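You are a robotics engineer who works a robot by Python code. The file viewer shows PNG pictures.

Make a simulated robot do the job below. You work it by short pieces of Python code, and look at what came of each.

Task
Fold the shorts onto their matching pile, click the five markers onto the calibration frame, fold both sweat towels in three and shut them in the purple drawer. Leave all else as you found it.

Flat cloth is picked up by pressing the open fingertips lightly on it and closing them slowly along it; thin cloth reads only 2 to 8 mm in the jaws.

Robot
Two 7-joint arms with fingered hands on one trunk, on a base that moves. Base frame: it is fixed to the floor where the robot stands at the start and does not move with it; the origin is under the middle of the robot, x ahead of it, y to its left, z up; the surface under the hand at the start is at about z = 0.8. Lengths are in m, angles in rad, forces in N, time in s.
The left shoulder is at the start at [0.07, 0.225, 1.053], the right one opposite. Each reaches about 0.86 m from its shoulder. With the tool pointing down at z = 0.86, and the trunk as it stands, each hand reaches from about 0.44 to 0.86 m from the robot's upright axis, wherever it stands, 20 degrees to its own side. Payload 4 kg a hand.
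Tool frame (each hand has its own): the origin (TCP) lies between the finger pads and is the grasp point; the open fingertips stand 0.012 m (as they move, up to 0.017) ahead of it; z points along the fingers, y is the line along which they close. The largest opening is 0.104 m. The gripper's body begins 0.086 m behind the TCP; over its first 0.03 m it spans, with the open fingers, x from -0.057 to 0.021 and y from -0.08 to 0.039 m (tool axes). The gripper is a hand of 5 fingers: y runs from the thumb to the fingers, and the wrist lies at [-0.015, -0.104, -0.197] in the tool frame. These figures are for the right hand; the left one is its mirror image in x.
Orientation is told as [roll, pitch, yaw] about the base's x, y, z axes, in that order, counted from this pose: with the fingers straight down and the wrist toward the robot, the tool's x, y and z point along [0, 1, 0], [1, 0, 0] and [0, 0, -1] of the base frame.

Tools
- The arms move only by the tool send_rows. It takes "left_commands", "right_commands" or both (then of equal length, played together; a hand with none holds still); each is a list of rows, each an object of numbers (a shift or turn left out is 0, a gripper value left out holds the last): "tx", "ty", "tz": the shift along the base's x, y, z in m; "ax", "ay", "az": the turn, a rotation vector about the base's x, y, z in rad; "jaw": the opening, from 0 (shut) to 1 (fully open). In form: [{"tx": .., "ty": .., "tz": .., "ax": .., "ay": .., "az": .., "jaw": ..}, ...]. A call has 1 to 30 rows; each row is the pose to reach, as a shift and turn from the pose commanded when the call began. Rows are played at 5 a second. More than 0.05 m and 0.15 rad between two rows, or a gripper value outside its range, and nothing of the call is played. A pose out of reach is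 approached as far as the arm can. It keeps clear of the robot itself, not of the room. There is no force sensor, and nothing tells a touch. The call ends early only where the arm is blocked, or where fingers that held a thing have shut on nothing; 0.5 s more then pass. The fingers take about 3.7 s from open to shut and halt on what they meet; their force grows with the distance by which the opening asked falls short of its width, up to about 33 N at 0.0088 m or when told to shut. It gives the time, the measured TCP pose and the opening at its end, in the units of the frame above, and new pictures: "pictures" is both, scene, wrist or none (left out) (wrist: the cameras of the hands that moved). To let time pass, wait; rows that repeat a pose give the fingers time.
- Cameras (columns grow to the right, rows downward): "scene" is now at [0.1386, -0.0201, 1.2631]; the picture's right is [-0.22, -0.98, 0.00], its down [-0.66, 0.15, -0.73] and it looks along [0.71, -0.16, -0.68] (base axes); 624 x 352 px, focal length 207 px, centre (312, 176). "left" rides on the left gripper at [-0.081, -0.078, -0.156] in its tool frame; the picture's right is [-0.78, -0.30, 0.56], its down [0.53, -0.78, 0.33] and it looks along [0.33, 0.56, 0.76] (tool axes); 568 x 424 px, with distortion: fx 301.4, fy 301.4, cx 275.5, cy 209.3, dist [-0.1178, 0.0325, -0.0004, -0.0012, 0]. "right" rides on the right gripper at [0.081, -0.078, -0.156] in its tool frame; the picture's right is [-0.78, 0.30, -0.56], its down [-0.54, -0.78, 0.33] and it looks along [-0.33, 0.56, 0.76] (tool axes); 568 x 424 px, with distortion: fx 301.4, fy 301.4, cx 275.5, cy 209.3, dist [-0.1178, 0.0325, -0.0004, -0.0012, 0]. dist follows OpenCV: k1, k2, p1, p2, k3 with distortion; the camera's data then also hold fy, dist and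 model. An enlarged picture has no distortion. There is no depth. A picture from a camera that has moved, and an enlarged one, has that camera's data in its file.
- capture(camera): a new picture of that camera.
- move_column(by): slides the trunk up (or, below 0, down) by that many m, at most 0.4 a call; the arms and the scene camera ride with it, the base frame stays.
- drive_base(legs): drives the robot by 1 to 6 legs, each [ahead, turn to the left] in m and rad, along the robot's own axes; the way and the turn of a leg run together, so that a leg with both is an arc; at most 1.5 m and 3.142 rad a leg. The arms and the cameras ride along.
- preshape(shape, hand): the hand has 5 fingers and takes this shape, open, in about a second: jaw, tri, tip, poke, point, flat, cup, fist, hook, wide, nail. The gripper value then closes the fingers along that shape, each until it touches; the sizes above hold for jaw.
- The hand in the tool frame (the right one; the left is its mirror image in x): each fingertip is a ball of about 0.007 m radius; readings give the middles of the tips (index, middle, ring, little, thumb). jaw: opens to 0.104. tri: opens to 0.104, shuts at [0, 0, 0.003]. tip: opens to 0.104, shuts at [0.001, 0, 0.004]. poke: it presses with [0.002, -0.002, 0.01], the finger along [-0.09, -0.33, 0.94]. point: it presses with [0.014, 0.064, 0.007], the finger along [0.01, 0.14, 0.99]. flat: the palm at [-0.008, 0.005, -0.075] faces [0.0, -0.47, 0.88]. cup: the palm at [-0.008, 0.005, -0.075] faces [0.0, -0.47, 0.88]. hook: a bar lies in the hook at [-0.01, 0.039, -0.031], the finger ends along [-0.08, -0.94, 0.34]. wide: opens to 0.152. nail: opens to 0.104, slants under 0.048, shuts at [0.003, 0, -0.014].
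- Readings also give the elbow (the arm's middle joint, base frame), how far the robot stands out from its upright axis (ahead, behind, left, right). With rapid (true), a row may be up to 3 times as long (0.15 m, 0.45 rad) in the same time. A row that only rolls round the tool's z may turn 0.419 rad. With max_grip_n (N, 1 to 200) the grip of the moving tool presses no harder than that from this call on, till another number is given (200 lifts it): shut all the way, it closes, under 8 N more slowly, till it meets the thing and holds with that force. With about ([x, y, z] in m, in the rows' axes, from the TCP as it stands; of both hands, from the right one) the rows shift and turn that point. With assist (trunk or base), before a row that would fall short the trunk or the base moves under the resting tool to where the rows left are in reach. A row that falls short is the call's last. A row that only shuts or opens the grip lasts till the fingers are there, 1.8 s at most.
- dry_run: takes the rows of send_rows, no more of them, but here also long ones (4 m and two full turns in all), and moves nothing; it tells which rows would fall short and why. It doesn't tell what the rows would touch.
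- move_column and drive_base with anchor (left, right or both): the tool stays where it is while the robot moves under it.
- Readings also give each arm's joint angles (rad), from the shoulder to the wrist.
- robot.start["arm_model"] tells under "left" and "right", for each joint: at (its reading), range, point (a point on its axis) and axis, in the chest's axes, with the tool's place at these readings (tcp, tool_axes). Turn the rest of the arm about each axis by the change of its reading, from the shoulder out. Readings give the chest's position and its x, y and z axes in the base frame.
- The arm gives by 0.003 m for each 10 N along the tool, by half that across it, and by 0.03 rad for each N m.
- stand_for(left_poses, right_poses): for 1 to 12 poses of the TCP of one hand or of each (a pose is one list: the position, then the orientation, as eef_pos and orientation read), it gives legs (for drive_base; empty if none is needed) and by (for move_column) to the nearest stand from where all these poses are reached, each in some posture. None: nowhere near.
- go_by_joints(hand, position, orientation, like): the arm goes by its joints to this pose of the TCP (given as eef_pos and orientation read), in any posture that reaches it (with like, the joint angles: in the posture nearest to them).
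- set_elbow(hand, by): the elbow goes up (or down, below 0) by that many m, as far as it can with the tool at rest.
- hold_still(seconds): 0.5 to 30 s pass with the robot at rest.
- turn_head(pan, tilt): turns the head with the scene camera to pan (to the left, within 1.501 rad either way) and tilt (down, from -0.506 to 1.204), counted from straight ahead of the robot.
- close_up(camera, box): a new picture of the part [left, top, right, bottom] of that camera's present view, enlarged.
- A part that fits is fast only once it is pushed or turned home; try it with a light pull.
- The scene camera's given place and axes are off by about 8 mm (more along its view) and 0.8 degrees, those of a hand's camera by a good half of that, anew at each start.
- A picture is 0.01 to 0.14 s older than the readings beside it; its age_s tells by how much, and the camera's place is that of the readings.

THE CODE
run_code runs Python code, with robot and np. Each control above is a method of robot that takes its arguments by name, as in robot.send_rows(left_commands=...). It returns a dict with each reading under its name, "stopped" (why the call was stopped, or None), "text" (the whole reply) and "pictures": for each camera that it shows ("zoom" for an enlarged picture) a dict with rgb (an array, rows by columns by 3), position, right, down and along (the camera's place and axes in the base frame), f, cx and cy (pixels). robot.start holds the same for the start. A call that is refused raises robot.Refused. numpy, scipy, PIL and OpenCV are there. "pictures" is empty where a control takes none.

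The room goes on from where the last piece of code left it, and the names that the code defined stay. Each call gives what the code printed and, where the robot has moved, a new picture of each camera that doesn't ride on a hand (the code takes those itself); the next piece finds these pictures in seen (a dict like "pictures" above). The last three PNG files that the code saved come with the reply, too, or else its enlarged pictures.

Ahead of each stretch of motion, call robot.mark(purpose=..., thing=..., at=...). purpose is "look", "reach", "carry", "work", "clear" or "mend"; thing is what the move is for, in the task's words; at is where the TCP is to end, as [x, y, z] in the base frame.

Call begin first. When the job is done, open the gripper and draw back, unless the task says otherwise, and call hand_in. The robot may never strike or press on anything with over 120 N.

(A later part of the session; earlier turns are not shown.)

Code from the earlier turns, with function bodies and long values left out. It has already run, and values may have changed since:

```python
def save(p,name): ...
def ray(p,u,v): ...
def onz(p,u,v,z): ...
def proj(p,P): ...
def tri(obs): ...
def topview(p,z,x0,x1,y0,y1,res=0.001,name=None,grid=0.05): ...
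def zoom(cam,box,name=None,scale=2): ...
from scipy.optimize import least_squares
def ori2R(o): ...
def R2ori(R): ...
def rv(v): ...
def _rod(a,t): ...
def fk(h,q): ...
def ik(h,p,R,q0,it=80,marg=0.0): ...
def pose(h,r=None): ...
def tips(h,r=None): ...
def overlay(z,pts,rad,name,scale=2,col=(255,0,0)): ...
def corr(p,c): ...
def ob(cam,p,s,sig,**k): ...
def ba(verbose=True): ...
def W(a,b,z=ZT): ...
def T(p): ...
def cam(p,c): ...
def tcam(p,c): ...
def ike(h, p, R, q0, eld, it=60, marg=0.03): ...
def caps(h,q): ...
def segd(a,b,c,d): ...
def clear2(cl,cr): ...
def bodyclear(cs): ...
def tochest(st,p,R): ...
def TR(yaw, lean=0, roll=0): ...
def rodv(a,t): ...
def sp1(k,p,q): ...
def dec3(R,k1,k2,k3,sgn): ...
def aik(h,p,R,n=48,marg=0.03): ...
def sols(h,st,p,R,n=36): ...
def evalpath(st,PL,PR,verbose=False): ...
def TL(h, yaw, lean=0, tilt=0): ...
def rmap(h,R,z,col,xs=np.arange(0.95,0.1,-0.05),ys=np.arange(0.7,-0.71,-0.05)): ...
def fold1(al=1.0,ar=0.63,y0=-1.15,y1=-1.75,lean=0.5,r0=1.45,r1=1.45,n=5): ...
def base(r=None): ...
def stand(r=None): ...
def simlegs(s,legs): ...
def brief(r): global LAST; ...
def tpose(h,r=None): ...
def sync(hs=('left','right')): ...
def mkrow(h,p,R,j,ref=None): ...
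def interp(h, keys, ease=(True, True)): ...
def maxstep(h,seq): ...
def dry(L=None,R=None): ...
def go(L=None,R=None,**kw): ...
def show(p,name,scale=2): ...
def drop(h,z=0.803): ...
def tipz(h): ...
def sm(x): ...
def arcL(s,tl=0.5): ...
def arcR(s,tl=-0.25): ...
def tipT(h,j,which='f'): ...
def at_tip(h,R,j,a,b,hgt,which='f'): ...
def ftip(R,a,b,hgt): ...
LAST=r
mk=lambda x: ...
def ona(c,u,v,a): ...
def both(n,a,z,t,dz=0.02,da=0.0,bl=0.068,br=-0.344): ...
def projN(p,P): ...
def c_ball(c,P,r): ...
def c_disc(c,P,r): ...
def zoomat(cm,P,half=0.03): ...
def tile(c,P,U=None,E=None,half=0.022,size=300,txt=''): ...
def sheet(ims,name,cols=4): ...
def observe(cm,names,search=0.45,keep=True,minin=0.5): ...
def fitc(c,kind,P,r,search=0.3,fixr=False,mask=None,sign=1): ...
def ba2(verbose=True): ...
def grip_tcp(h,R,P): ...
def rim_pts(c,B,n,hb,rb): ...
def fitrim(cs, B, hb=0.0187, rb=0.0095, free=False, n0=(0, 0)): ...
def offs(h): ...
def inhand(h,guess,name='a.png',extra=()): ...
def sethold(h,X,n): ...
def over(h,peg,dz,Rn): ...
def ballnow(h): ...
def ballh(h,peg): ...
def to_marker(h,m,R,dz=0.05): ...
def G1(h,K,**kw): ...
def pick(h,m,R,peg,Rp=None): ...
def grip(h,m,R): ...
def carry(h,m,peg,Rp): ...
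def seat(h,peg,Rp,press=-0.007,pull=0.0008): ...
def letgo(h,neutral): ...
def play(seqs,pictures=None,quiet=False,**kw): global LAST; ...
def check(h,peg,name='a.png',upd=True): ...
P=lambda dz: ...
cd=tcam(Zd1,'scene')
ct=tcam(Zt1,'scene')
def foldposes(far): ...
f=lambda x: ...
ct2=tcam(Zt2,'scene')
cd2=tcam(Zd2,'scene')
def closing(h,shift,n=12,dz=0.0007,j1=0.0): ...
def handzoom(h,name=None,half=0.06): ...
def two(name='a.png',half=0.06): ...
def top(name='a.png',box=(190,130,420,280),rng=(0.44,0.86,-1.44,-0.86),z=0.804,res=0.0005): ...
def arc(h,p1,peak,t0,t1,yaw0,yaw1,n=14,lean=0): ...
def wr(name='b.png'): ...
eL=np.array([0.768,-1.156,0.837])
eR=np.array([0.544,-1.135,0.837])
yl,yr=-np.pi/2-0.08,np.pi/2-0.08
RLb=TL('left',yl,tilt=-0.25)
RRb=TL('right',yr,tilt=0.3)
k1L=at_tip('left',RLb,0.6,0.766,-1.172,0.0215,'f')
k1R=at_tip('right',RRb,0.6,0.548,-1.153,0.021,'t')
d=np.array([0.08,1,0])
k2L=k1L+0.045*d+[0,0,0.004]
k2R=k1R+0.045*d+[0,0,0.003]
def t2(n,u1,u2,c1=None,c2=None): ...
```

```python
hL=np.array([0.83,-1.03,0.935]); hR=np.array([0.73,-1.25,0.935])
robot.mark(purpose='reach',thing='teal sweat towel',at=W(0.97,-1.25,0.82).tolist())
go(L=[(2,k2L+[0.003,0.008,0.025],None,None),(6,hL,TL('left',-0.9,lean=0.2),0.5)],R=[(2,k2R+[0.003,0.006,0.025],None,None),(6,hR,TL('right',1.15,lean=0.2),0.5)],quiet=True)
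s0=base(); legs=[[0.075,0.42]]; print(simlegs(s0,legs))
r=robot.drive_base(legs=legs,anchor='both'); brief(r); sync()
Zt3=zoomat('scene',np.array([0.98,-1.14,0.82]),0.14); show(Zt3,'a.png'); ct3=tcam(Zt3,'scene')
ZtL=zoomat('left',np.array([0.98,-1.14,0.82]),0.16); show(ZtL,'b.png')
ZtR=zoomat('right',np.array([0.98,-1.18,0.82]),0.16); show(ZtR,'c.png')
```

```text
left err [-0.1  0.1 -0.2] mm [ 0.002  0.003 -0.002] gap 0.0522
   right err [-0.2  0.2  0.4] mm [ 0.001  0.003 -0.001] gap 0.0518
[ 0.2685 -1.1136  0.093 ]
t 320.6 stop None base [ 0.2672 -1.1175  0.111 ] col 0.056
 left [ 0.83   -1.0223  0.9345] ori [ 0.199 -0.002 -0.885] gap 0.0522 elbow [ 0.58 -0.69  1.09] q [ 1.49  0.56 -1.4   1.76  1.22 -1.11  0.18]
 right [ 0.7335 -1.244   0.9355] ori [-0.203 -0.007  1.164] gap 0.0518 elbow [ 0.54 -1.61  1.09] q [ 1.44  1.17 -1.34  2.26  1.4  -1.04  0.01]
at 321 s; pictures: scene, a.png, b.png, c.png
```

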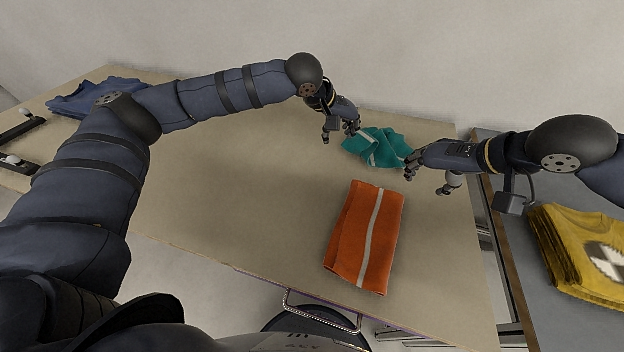

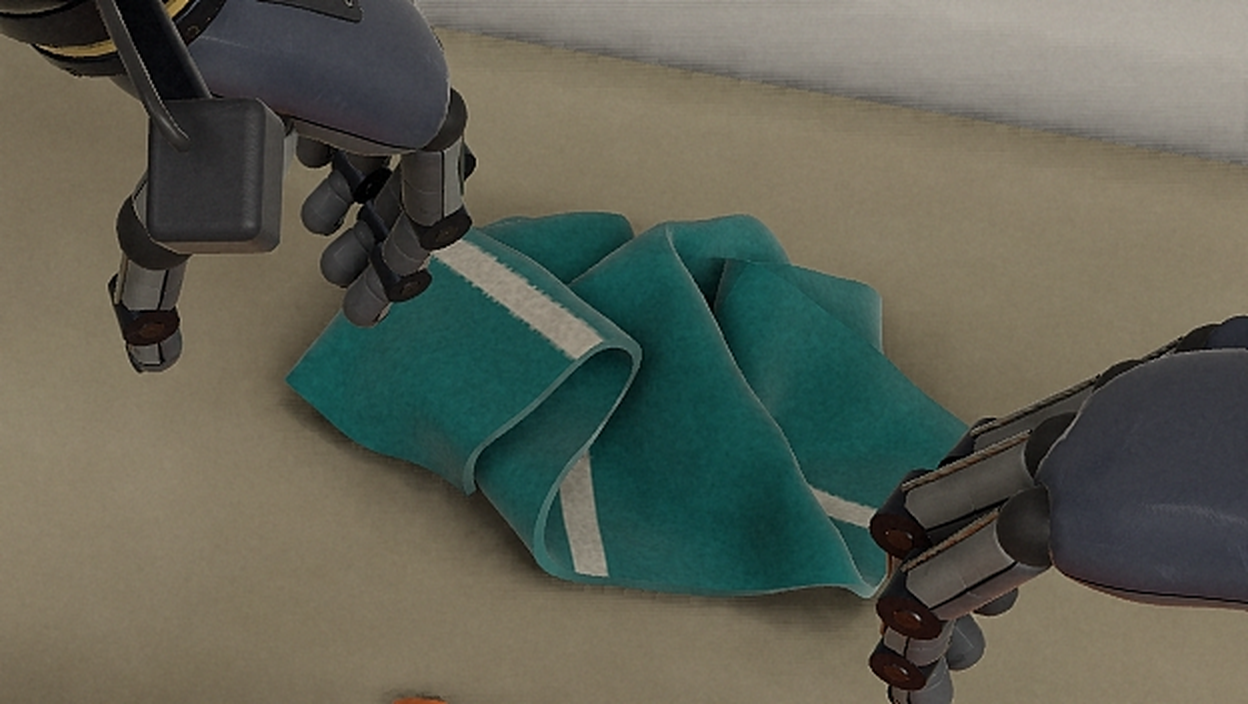

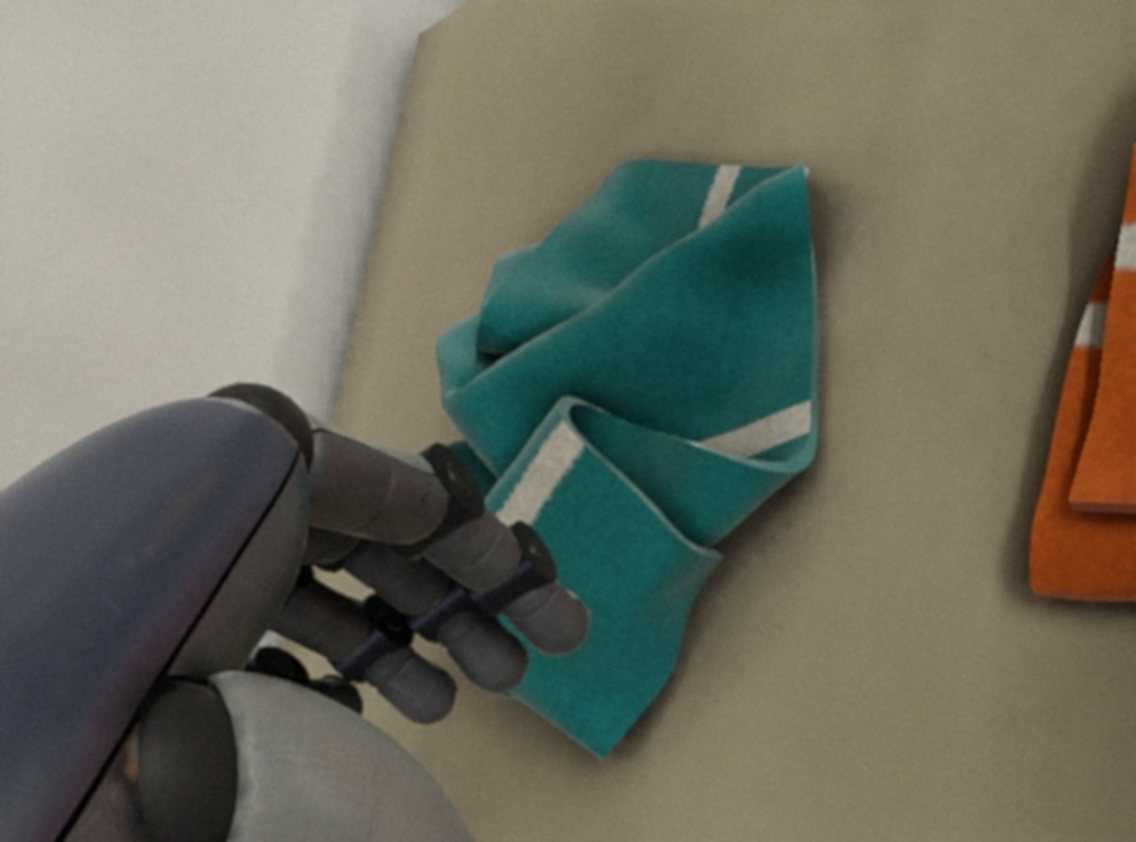

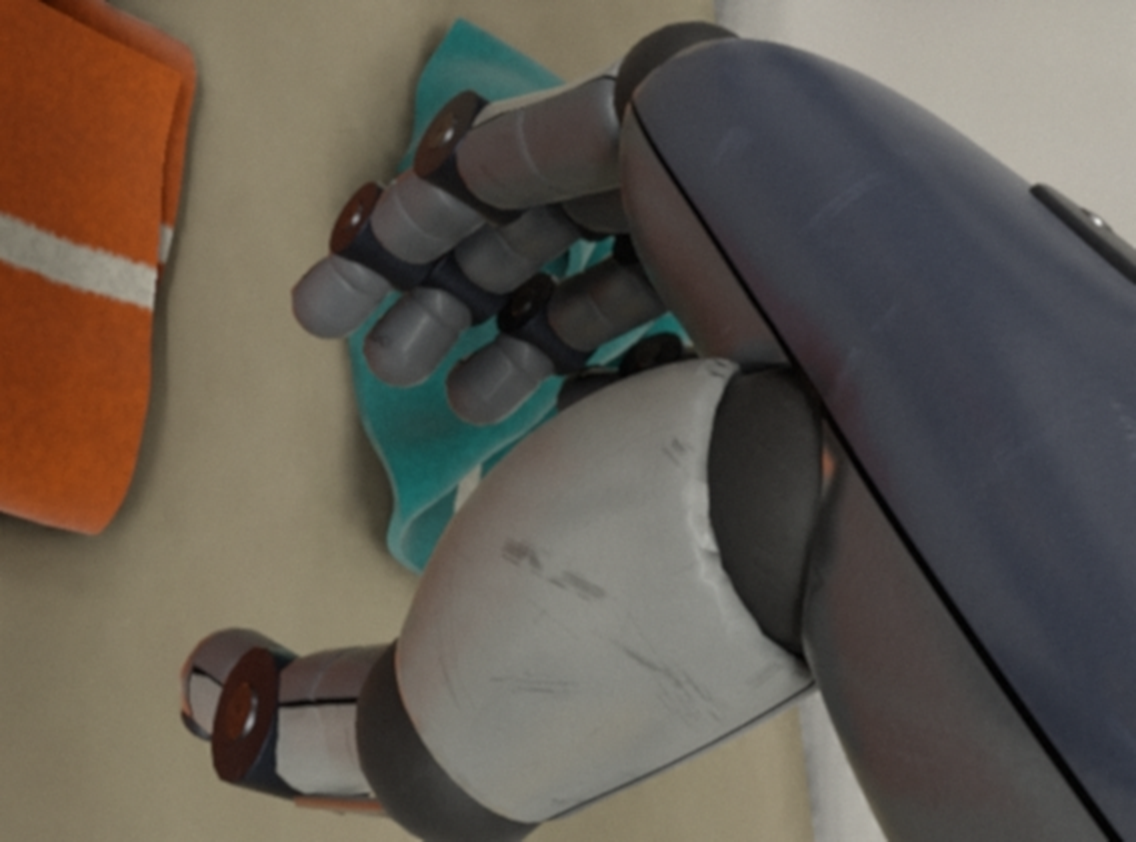

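```python
cL3=tcam(ZtL,'left')
def t3(n,uL,u3=None,u2=None,u1=None):
    O=[(cL3,uL[0]/2,uL[1]/2)]
    for c,u in((ct3,u3),(ct2,u2),(ct,u1)):
        if u: O.append((c,u[0]/2,u[1]/2))
    X,e=tri(O); print(n,X,e); return X
t3('NL',(719,557),(470,492),(475,570)); t3('c1',(603,757),(288,380),(205,500)); t3('stripe1',(572,435),(590,350),(550,348)); t3('looptop',(570,398),(635,352),(615,345))
t3('stripe2',(812,418),(591,574),(646,617)); t3('knee',(800,470),(545,560),(575,610)); t3('ridge',(803,168),(838,586),(930,540)); t3('NR',(630,162),None,(1022,330)); t3('stripe3',(730,166),None,(992,463))
t3('e',(480,350),(725,262),(695,203)); t3('FR?',(497,262),(878,292),(875,203)); t3('shortedge mid',(668,685),(365,445),(330,550)); t3('shoulder',(700,545),(478,450),(465,500))
topview(cL3,0.81,0.85,1.15,-1.32,-0.98,0.0004,'a.png',grid=0.025);
```

```text
NL [ 0.9092 -1.095   0.8027] [0.0001, 0.0005, 0.0004]
c1 [ 0.9382 -1.0199  0.8119] [0.0002, 0.0003, 0.0001]
stripe1 [ 0.9349 -1.1229  0.8573] [0.0002, 0.0001, 0.0003]
looptop [ 0.9497 -1.1404  0.8474] [0.0011, 0.0014, 0.0016]
stripe2 [ 0.8779 -1.1415  0.8068] [0.0004, 0.0004, 0.0002]
knee [ 0.8763 -1.1231  0.8116] [0.0012, 0.0018, 0.0013]
ridge [ 0.8833 -1.2214  0.8227] [0.0021, 0.0017, 0.0014]
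NR [ 0.9887 -1.2663  0.8086] [0.0018, 0.0018]
stripe3 [ 0.9329 -1.2482  0.8057] [0.0001, 0.0001]
e [ 1.0106 -1.1679  0.8482] [0.0008, 0.0019, 0.0019]
FR? [ 1.052  -1.2296  0.8175] [0.001, 0.0008, 0.0006]
shortedge mid [ 0.9324 -1.0517  0.7929] [0.0029, 0.0016, 0.0015]
shoulder [ 0.894  -1.0936  0.8371] [0.004, 0.0011, 0.0031]
at 321 s; pictures: a.png
```

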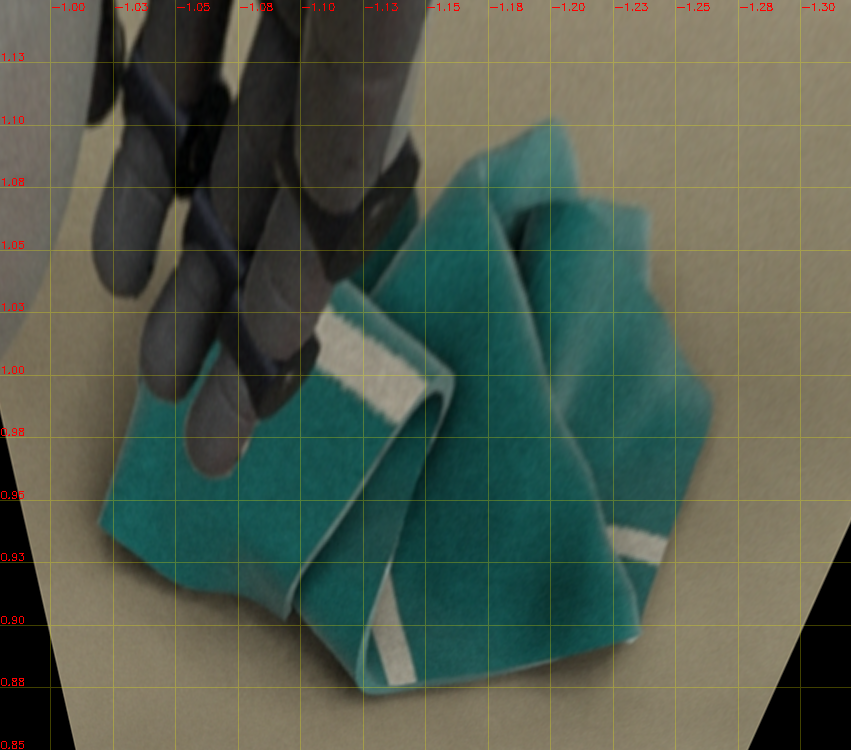

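```python
from scipy.interpolate import splprep,splev
PL={'L':(cL3,[(719,557),(708,548),(690,540),(660,515),(620,472),(590,443),(572,420),(566,402),(585,403),(610,412),(650,428),(700,447),(740,460),(780,468),(805,467),(815,445),(813,415)]),
'3':(ct3,[(470,492),(469,470),(478,450),(510,425),(545,392),(585,355),(610,343),(635,350),(636,372),(615,410),(590,447),(562,480),(545,520),(540,550),(555,573),(590,576)]),
'2':(ct2,[(475,570),(462,545),(460,520),(475,485),(510,435),(535,380),(555,345),(585,333),(612,342),(618,375),(605,430),(580,480),(567,530),(565,580),(580,617),(615,630),(650,620)])}
def dens(P,n=400):
    P=np.array(P,float)/2; s=np.r_[0,np.cumsum(np.linalg.norm(np.diff(P,axis=0),axis=1))]; t=np.linspace(0,s[-1],n)
    return np.c_[np.interp(t,s,P[:,0]),np.interp(t,s,P[:,1])]
DP={k:dens(v[1]) for k,v in PL.items()}
K0=np.array([[0.909,-1.095,0.803],[0.905,-1.095,0.822],[0.92,-1.108,0.84],[0.935,-1.123,0.857],[0.949,-1.14,0.848],[0.92,-1.132,0.83],[0.895,-1.125,0.822],[0.876,-1.123,0.812],[0.878,-1.1415,0.806]])
def curve(K,n=45):
    tck,_=splprep(K.T,u=np.linspace(0,1,len(K)),s=0); return np.array(splev(np.linspace(0,1,n),tck)).T
def f(x):
    K=x.reshape(-1,3); C=curve(K); res=[]
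    for k,(c,_) in PL.items():
        U=projN(c,C); res.append(np.linalg.norm(U[:,None]-DP[k][None],axis=2).min(1))
    res.append((K-K0).ravel()*150); res.append((K[[0,3,8]]-K0[[0,3,8]]).ravel()*3000)
    return np.concatenate(res)
s=least_squares(f,K0.ravel(),x_scale=0.002,diff_step=None); C=curve(s.x.reshape(-1,3)); L=np.r_[0,np.cumsum(np.linalg.norm(np.diff(C,axis=0),axis=1))]
print('rms px',np.sqrt((s.fun[:135]**2).mean()))
for i in range(0,45,2): print(round(L[i],3),C[i])
EC=C
ims=[]
for c in (ct,ct2,ct3,cL3):
    ims.append(tile(c,C.mean(0),[(projN(c,C),(255,0,0))],half=0.07,size=380))
sheet(ims,'a.png',4)
```

```text
rms px 0.8236151474857536
0.0 [ 0.9089 -1.0951  0.803 ]
0.019 [ 0.9012 -1.0931  0.8199]
0.028 [ 0.8992 -1.0934  0.8291]
0.034 [ 0.9014 -1.0957  0.8334]
0.04 [ 0.9065 -1.0995  0.8354]
0.049 [ 0.913  -1.1044  0.8379]
0.059 [ 0.9194 -1.1098  0.8433]
0.07 [ 0.9255 -1.1158  0.8509]
0.081 [ 0.9324 -1.1225  0.8563]
0.093 [ 0.9406 -1.1301  0.8559]
0.104 [ 0.9478 -1.137   0.8504]
0.113 [ 0.9496 -1.1408  0.8433]
0.122 [ 0.9434 -1.14    0.8372]
0.135 [ 0.9315 -1.136   0.8329]
0.15 [ 0.9179 -1.131   0.8305]
0.163 [ 0.9054 -1.1266  0.8294]
0.174 [ 0.895  -1.1233  0.828 ]
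0.183 [ 0.8871 -1.1214  0.8245]
0.191 [ 0.8819 -1.1212  0.8187]
0.198 [ 0.8788 -1.1228  0.8122]
0.205 [ 0.8775 -1.1266  0.8068]
0.212 [ 0.8773 -1.1327  0.8042]
0.221 [ 0.8779 -1.1414  0.8059]
at 321 s; pictures: a.png
```

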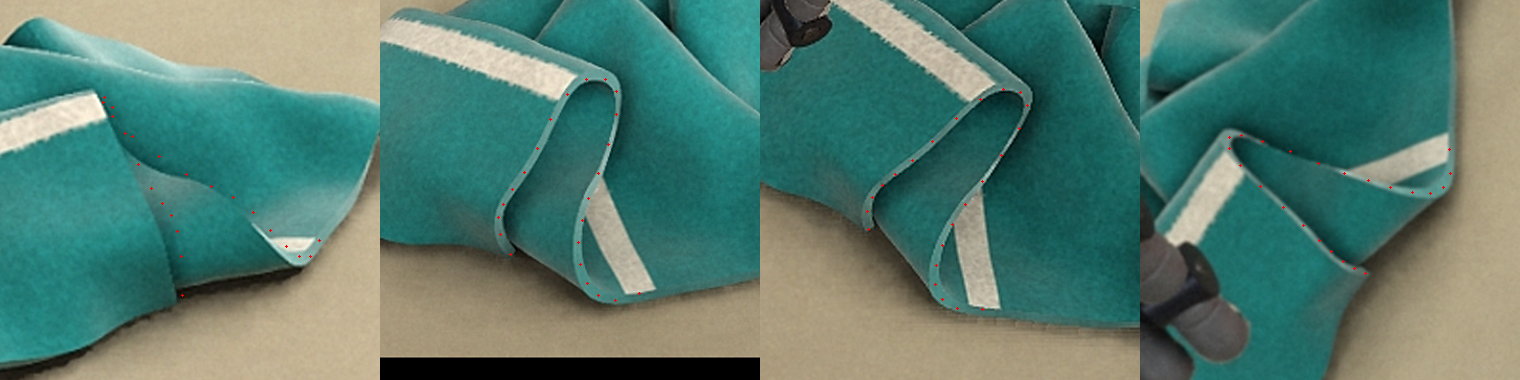

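```python
def Ryz(y,z):
    y=np.array(y,float); y/=np.linalg.norm(y); z=np.array(z,float); z-=y*(y@z); z/=np.linalg.norm(z); return np.c_[np.cross(y,z),y,z]
RgL=Ryz([0.52,0.42,0.74],[0.78,0.05,-0.62]); print(RgL)
JL=0.42
thL=np.array([0.927,-1.108,0.832]); gL=thL-RgL@tipT('left',JL,'t'); print('TCP',gL,'fingers',gL+RgL@tipT('left',JL,'f'),'wrist',gL+RgL@[0.015,-0.104,-0.197])
RgR=TL('right',1.25,lean=0.1,tilt=0.15); JR=0.42
gR=at_tip('right',RgR,JR,0.962,-1.266,0.0,'t'); print(gR, gR+RgR@tipT('right',JR,'f'))
st=stand(); print(evalpath(st,[(gL-[0.04,0.01,-0.015],RgL),(gL,RgL)],[(gR+[-0.02,-0.02,0.06],RgR),(gR,RgR)],verbose=True))
r=dry(L=[(gL-[0.04,0.01,-0.015],RgL),(gL,RgL)],R=[(gR+[-0.02,-0.02,0.06],RgR),(gR,RgR)])
```

```text
[[-0.2991  0.5215  0.7991]
 [ 0.9047  0.4212  0.0638]
 [-0.3033  0.7421 -0.5978]]
TCP [ 0.9399 -1.0958  0.8556] fingers [ 0.9575 -1.0805  0.874 ] wrist [ 0.7238 -1.1386  0.8916]
[ 0.9703 -1.2387  0.8143] [ 0.9824 -1.2115  0.815 ]
[0.09  0.19  0.549 9.   ] [ 0.94  0.06 -1.46  1.49 -0.6  -1.59  1.87] [ 1.23  0.75 -1.13  1.21  1.79 -1.04 -0.91]
[0.054 0.2   0.576 9.   ] [ 0.93  0.03 -1.4   1.32 -0.63 -1.44  1.91] [ 1.24  0.65 -1.31  1.03  1.92 -0.91 -1.06]
[0.054 0.19  0.576 9.   ]
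every row is in reach
left fingertips at the last pose, as now bent (base frame): [[0.699, -1.272, 0.88], [0.698, -1.256, 0.875], [0.694, -1.24, 0.873], [0.684, -1.224, 0.877], [0.658, -1.286, 0.829]]
right fingertips at the last pose, as now bent (base frame): [[0.686, -1.39, 0.815], [0.7, -1.399, 0.816], [0.715, -1.407, 0.822], [0.726, -1.415, 0.836], [0.658, -1.45, 0.807]]
at 321 s; pictures: scene
```

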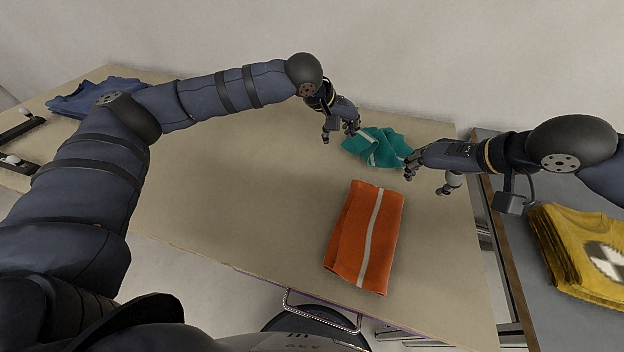

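```python
RgL=Ryz([0.58,0.40,0.71],[0.74,0.02,-0.66])
thL=np.array([0.927,-1.108,0.832]); gL=thL-RgL@tipT('left',JL,'t'); print('TCP',gL,'fingers',gL+RgL@tipT('left',JL,'f'),'wrist',gL+RgL@[0.015,-0.104,-0.197])
preL=gL+[-0.036,-0.005,0.012]
robot.mark(purpose='reach',thing='teal sweat towel',at=W(*gL).tolist())
go(L=[(12,preL,RgL,JL)],R=[(12,gR+[-0.005,-0.012,0.05],RgR,JR)])
ZL=zoomat('left',thL,0.06); show(ZL,'a.png'); cL4=tcam(ZL,'left')
ZR=zoomat('right',np.array([0.97,-1.25,0.81]),0.07); show(ZR,'b.png'); cR4=tcam(ZR,'right')
ZS=zoomat('scene',np.array([0.95,-1.16,0.82]),0.12); show(ZS,'c.png'); cS4=tcam(ZS,'scene')
```

```text
TCP [ 0.9417 -1.0964  0.8548] fingers [ 0.9609 -1.0818  0.8721] wrist [ 0.7265 -1.1307  0.9034]
t 323.9 stop None base [ 0.2672 -1.1175  0.111 ] col 0.056
 left [ 0.9056 -1.1012  0.867 ] ori [-0.421 -0.789  0.61 ] gap 0.0436 elbow [ 0.57 -0.85  0.9 ] q [ 0.89  0.08 -1.36  1.51 -0.6  -1.51  1.78]
 right [ 0.9649 -1.2507  0.8636] ori [-0.101 -0.15   1.268] gap 0.0436 elbow [ 0.64 -1.5   1.04] q [ 1.28  0.7  -1.24  1.11  1.88 -1.   -0.98]
left joints allow a turn about the tool's z of: [2.443, -0.873] right joints allow a turn about the tool's z of: [3.316, -0.698]
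   left err [-0.1  0.1  0.2] mm [-0.001 -0.     0.005] gap 0.0436
   right err [-0.4 -0.1 -0.7] mm [ 0.001 -0.     0.003] gap 0.0436
at 324 s; pictures: scene, a.png, b.png, c.png
```

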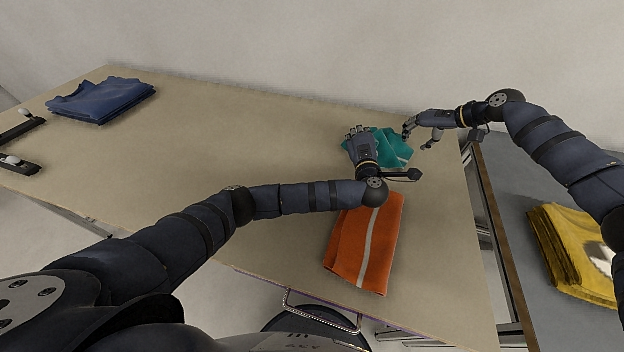

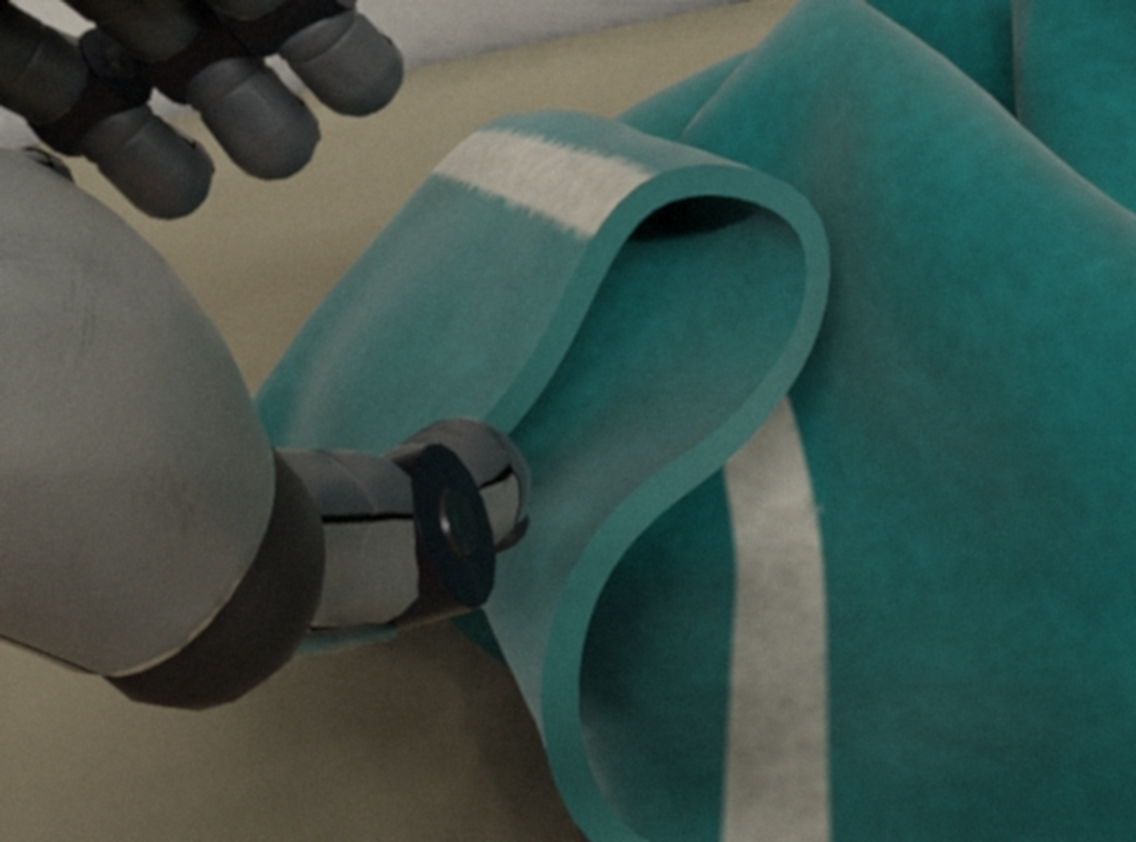

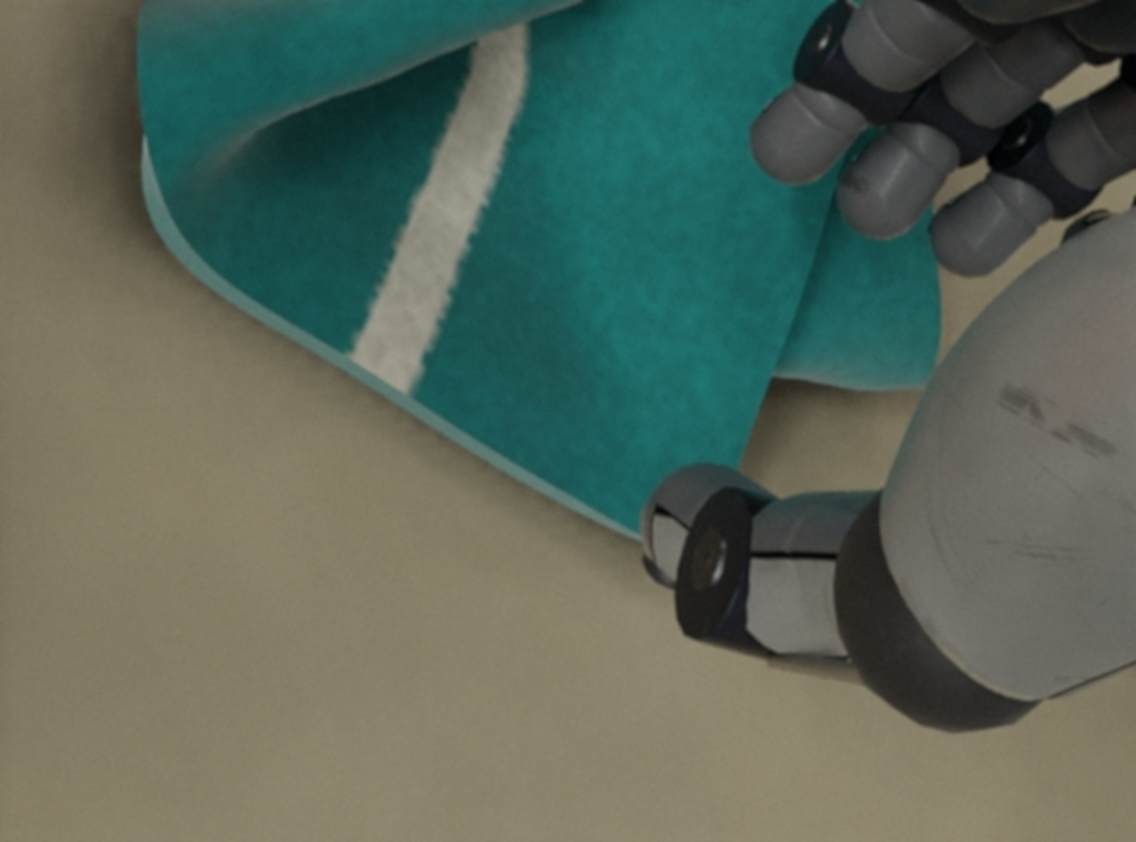

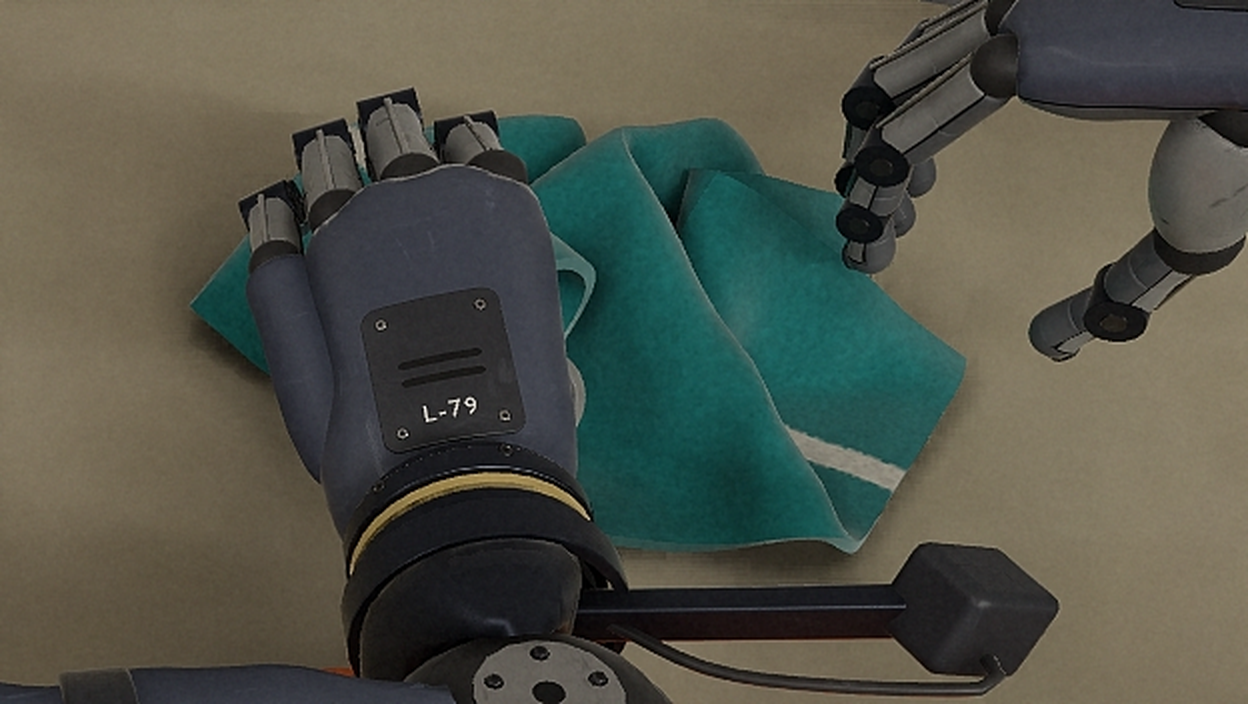

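```python
PL['4']=(cL4,[(300,655),(330,560),(400,500),(495,428),(540,375),(575,290),(605,230),(650,190),(710,180),(770,195),(810,230),(815,290),(795,365),(740,430),(660,490),(600,550),(570,620),(560,700),(575,780),(610,840),(700,880),(780,890)])
DP={k:dens(v[1],800) for k,v in PL.items()}
def f(x):
    K=x.reshape(-1,3); C=curve(K); res=[]
    for k,(c,_) in PL.items():
        U=projN(c,C); w=np.ones(len(C))
        if k=='4': w[:10]=0; w[-4:]=0; w*=0.3
        res.append(w*np.linalg.norm(U[:,None]-DP[k][None],axis=2).min(1))
    res.append((K-K0).ravel()*150); res.append((K[[0,3,8]]-K0[[0,3,8]]).ravel()*1500)
    return np.concatenate(res)
s=least_squares(f,s.x,x_scale=0.002); C=curve(s.x.reshape(-1,3)); L=np.r_[0,np.cumsum(np.linalg.norm(np.diff(C,axis=0),axis=1))]
for i in range(0,40,2): print(round(L[i],3),C[i])
th0=preL+RgL@tipT('left',JL,'t'); print('thumb now',th0)
ims=[tile(cL4,thL,[(projN(cL4,C),(255,0,0)),(projN(cL4,c_ball(cL4,thL,0.007)),(255,255,0)),(projN(cL4,c_ball(cL4,th0,0.007)),(0,255,0))],half=0.05,size=700)]
tR=gR+RgR@tipT('right',JR,'t'); fR=gR+RgR@tipT('right',JR,'f')
ims.append(tile(cR4,tR,[(projN(cR4,c_ball(cR4,tR,0.007)),(255,255,0)),(projN(cR4,c_ball(cR4,fR,0.007)),(0,255,0))],half=0.07,size=700))
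sheet(ims,'a.png',2)
print(tri([(cR4,381/2,378/2),(cS4,897/2,481/2)]), onz(cS4,965/2,358/2,0.804), onz(cS4,965/2,358/2,0.808),onz(cR4,640/2,538/2,0.804))
```

```text
0.0 [ 0.9089 -1.0951  0.803 ]
0.02 [ 0.9001 -1.0931  0.821 ]
0.029 [ 0.8985 -1.0935  0.8301]
0.035 [ 0.9019 -1.0959  0.8335]
0.043 [ 0.9082 -1.0998  0.8345]
0.052 [ 0.9154 -1.1048  0.8363]
0.062 [ 0.9215 -1.1104  0.842 ]
0.073 [ 0.9265 -1.1166  0.8507]
0.084 [ 0.9323 -1.1234  0.857 ]
0.096 [ 0.9406 -1.1308  0.8563]
0.108 [ 0.9486 -1.1376  0.8497]
0.118 [ 0.9517 -1.1413  0.8413]
0.127 [ 0.9463 -1.1406  0.8347]
0.14 [ 0.9348 -1.1367  0.8305]
0.155 [ 0.9209 -1.1317  0.8288]
0.169 [ 0.9075 -1.1271  0.8287]
0.181 [ 0.8961 -1.1236  0.828 ]
0.19 [ 0.8878 -1.1216  0.8244]
0.198 [ 0.8829 -1.1214  0.8179]
0.206 [ 0.8804 -1.1232  0.8106]
thumb now [ 0.891 -1.113  0.844]
(array([ 0.9379, -1.249 ,  0.8006]), [0.0002, 0.0002]) [ 0.9992 -1.2684  0.804 ] [ 0.9944 -1.2669  0.808 ] [ 0.9873 -1.2685  0.804 ]
at 324 s; pictures: a.png
```

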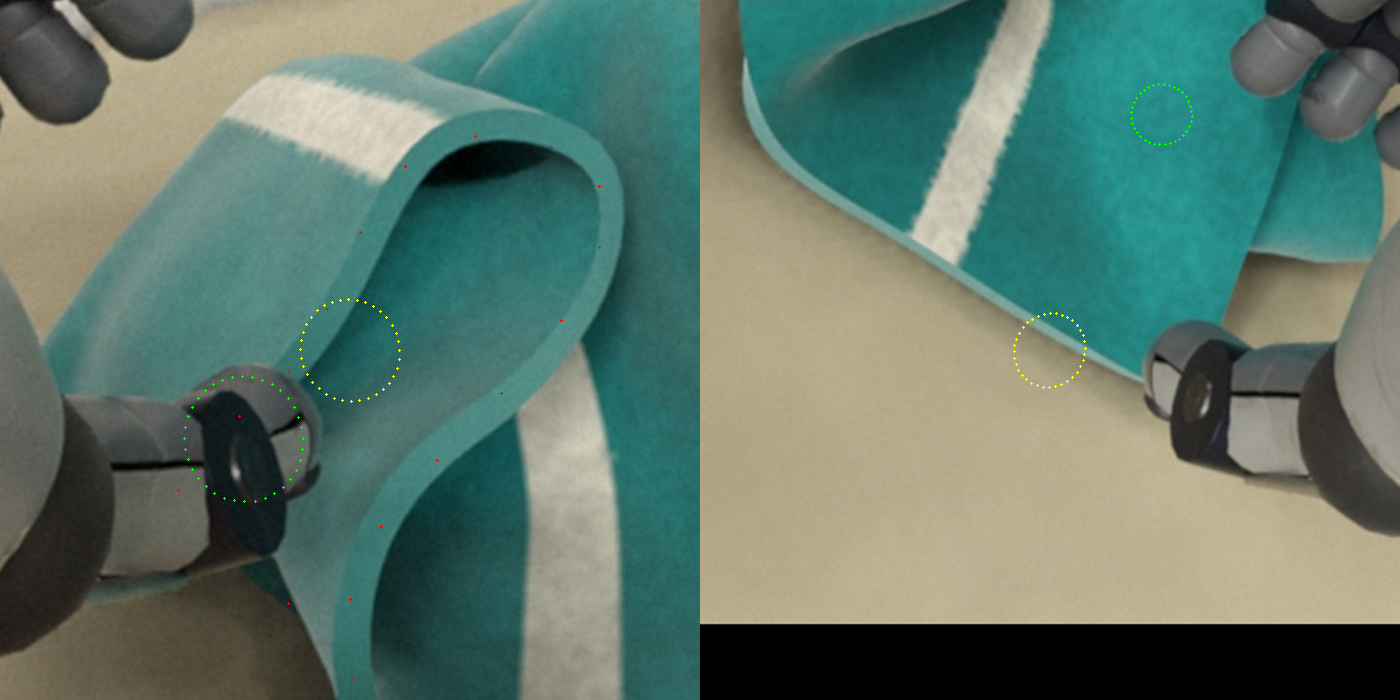

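```python
tT=RgL@tipT('left',JL,'t')
k=[np.array(p)-tT for p in ([0.908,-1.115,0.8355],[0.922,-1.114,0.8325],[0.931,-1.108,0.8315])]
go(L=[(3,k[0],None,None),(2,k[1],None,None),(2,k[2],None,None)],quiet=True)
ZL=zoomat('left',thL,0.06); show(ZL,'a.png')
# right corner: stripe in 3D and the fold beneath
for u in ((381,378),(405,290),(440,200),(480,110),(500,45)):
    o,d=ray(cR4,u[0]/2,u[1]/2); best=None
    S=dens([(897,481),(850,463),(815,450),(795,440)])
    for z in np.arange(0.798,0.84,0.0005):
        X=o+d*(z-o[2])/d[2]; e=np.linalg.norm(S-projN(cS4,X),axis=1).min()
        if best is None or e<best[0]: best=(e,X)
    print(u,np.round(best[0],1),best[1])
print('underfold',onz(cR4,775/2,377/2,0.808),onz(cR4,925/2,388/2,0.808))
print(np.round(LAST['left_elbow'],3))
```

```text
left err [ 0.4 -0.  -0.4] mm [0.    0.    0.003] gap 0.0436
(381, 378) 0.5 [ 0.9378 -1.2491  0.8005]
(405, 290) 0.2 [ 0.9388 -1.2348  0.803 ]
(440, 200) 0.2 [ 0.9425 -1.2179  0.804 ]
(480, 110) 17.4 [ 0.9392 -1.2086  0.821 ]
(500, 45) 29.0 [ 0.9346 -1.2039  0.834 ]
underfold [ 1.0158 -1.2358  0.808 ] [ 1.0597 -1.2298  0.808 ]
[ 0.375 -0.967  0.913]
at 326 s; pictures: scene, a.png
```

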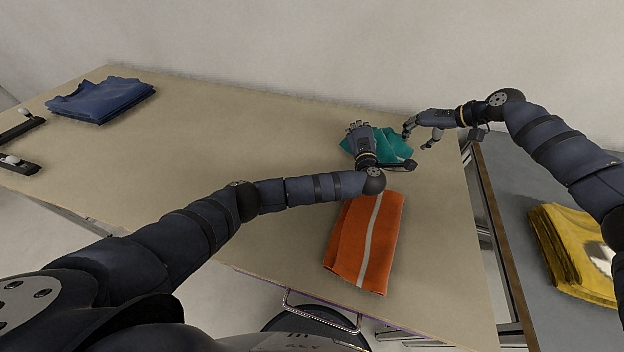

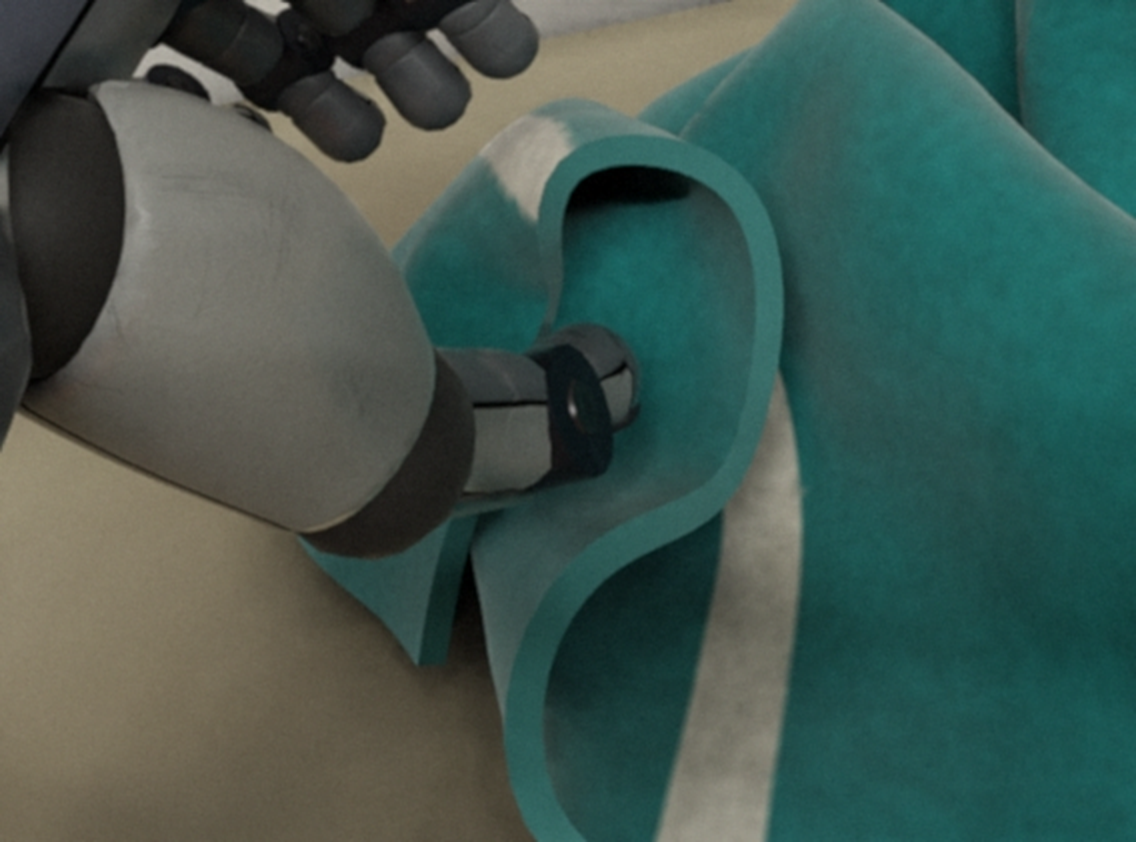

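```python
th1=np.array([0.941,-1.107,0.835]); seq=[]
th_now=np.array([0.931,-1.108,0.8315])
for i in range(1,12):
    j=JL*max(0,1-max(0,i-1)/10); th=th_now+(th1-th_now)*min(1,i/3)+np.array([0,0,0.004])*max(0,i-3)/8
    seq.append((th-RgL@tipT('left',max(j,0.04),'t'),RgL,j))
play({'left':seq+[seq[-1]]*2},quiet=True)
ZL=zoomat('left',thL,0.07); show(ZL,'a.png')
ZR=zoomat('right',np.array([0.97,-1.24,0.81]),0.08); show(ZR,'b.png'); cR4=tcam(ZR,'right')
ZS=zoomat('scene',np.array([0.95,-1.16,0.82]),0.12); show(ZS,'c.png'); cS4=tcam(ZS,'scene')
```

```text
left err [ 0.  -0.4 -0.3] mm [-0.001 -0.     0.001] gap 0.0047
at 330 s; pictures: scene, a.png, b.png, c.png
```

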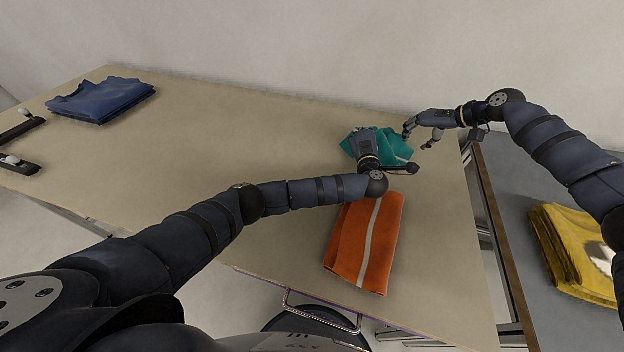

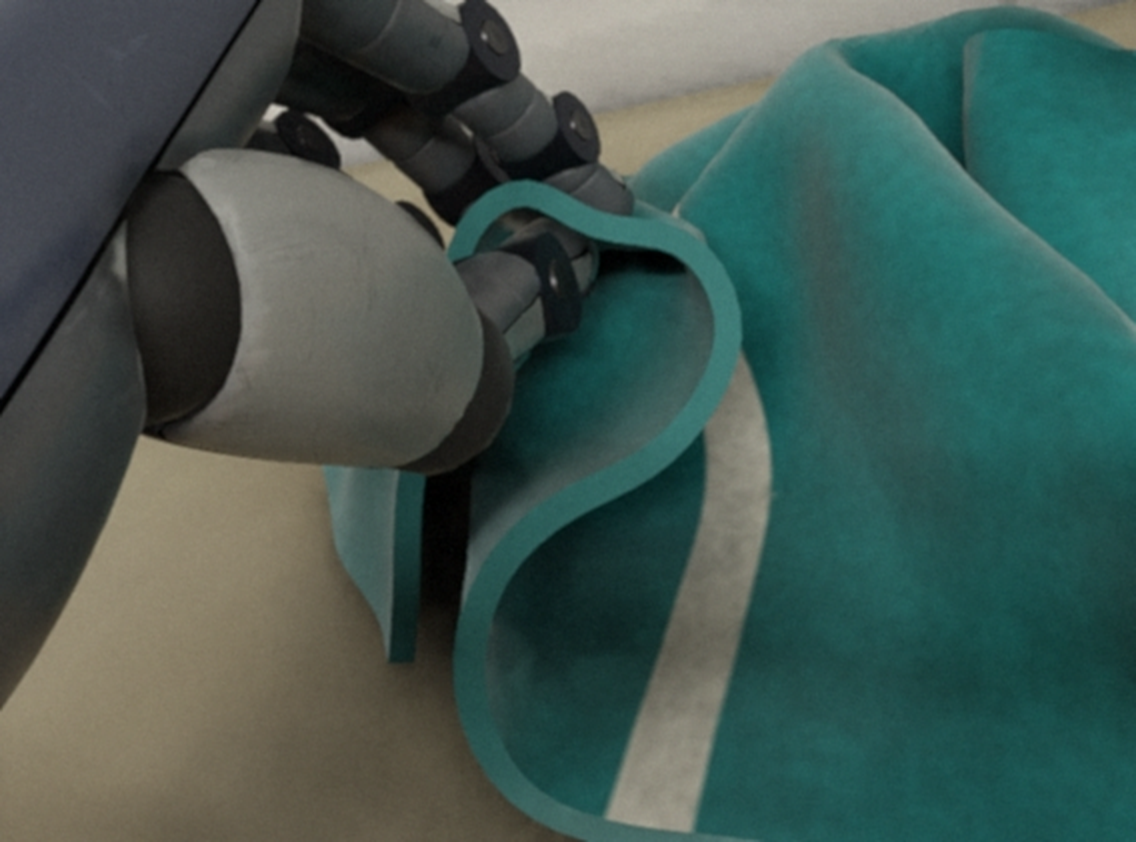

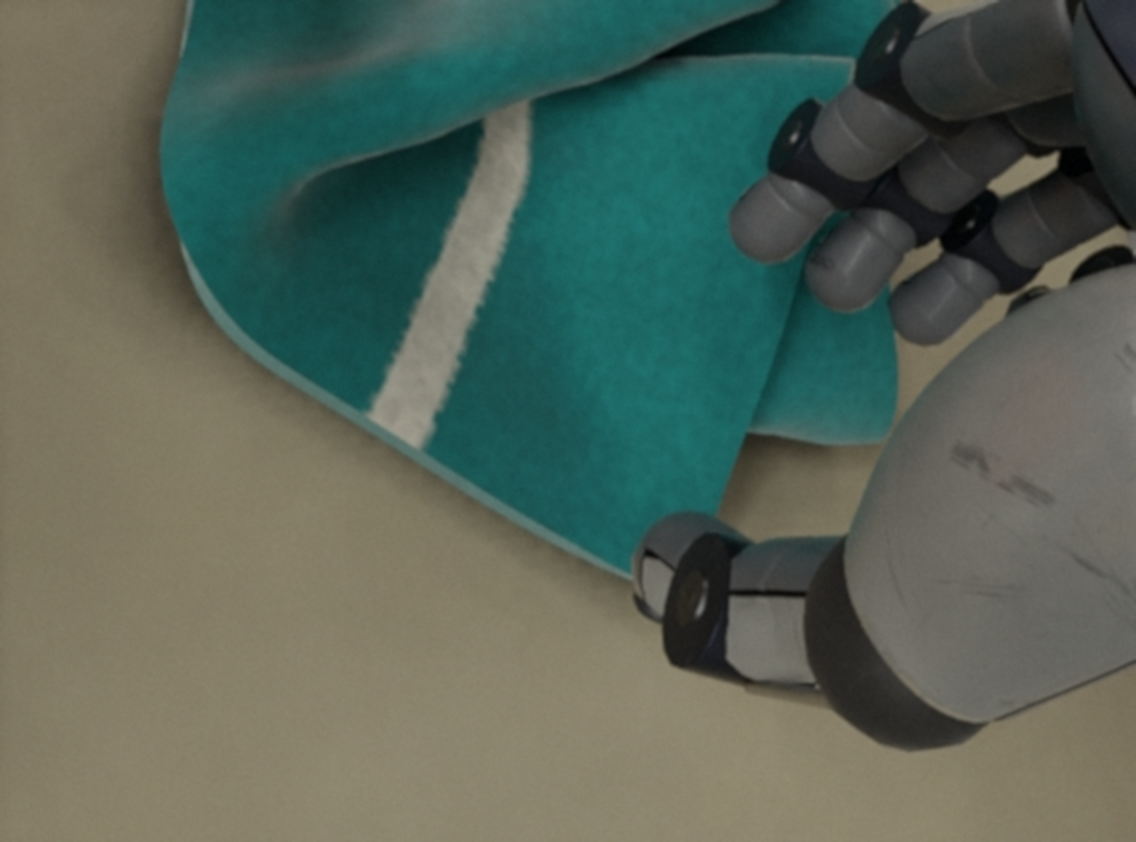

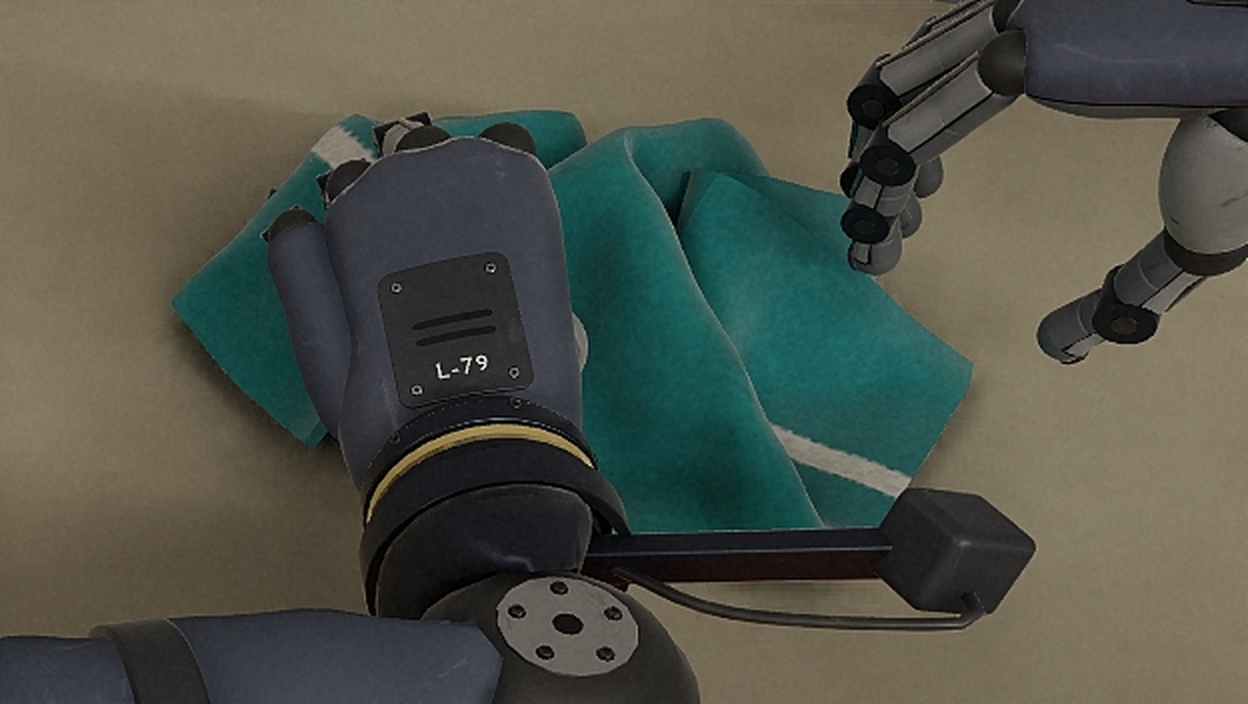

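```python
JR=0.38; RgR=TL('right',1.38,lean=0.05,tilt=0.11)
gR=at_tip('right',RgR,JR,0.961,-1.2648,0.0,'t'); print(gR,gR+RgR@tipT('right',JR,'i'),gR+RgR@tipT('right',JR,'m'))
robot.mark(purpose='reach',thing='teal sweat towel',at=W(*gR).tolist())
go(R=[(4,gR+[0,-0.002,0.014],RgR,JR),(3,gR+[0,0,0.0003],None,None)],quiet=True)
print(tipz('right'))
show(handzoom('right',None,0.06),'a.png')
```

```text
[ 0.9658 -1.2385  0.813 ] [ 0.9652 -1.2103  0.8117] [ 0.9818 -1.2135  0.8125]
   right err [ 0.1 -0.1  2.9] mm [ 0.005 -0.004 -0.002] gap 0.04
[ 7.7  8.8 13.4 26.6  2.3]
at 331 s; pictures: scene, a.png
```

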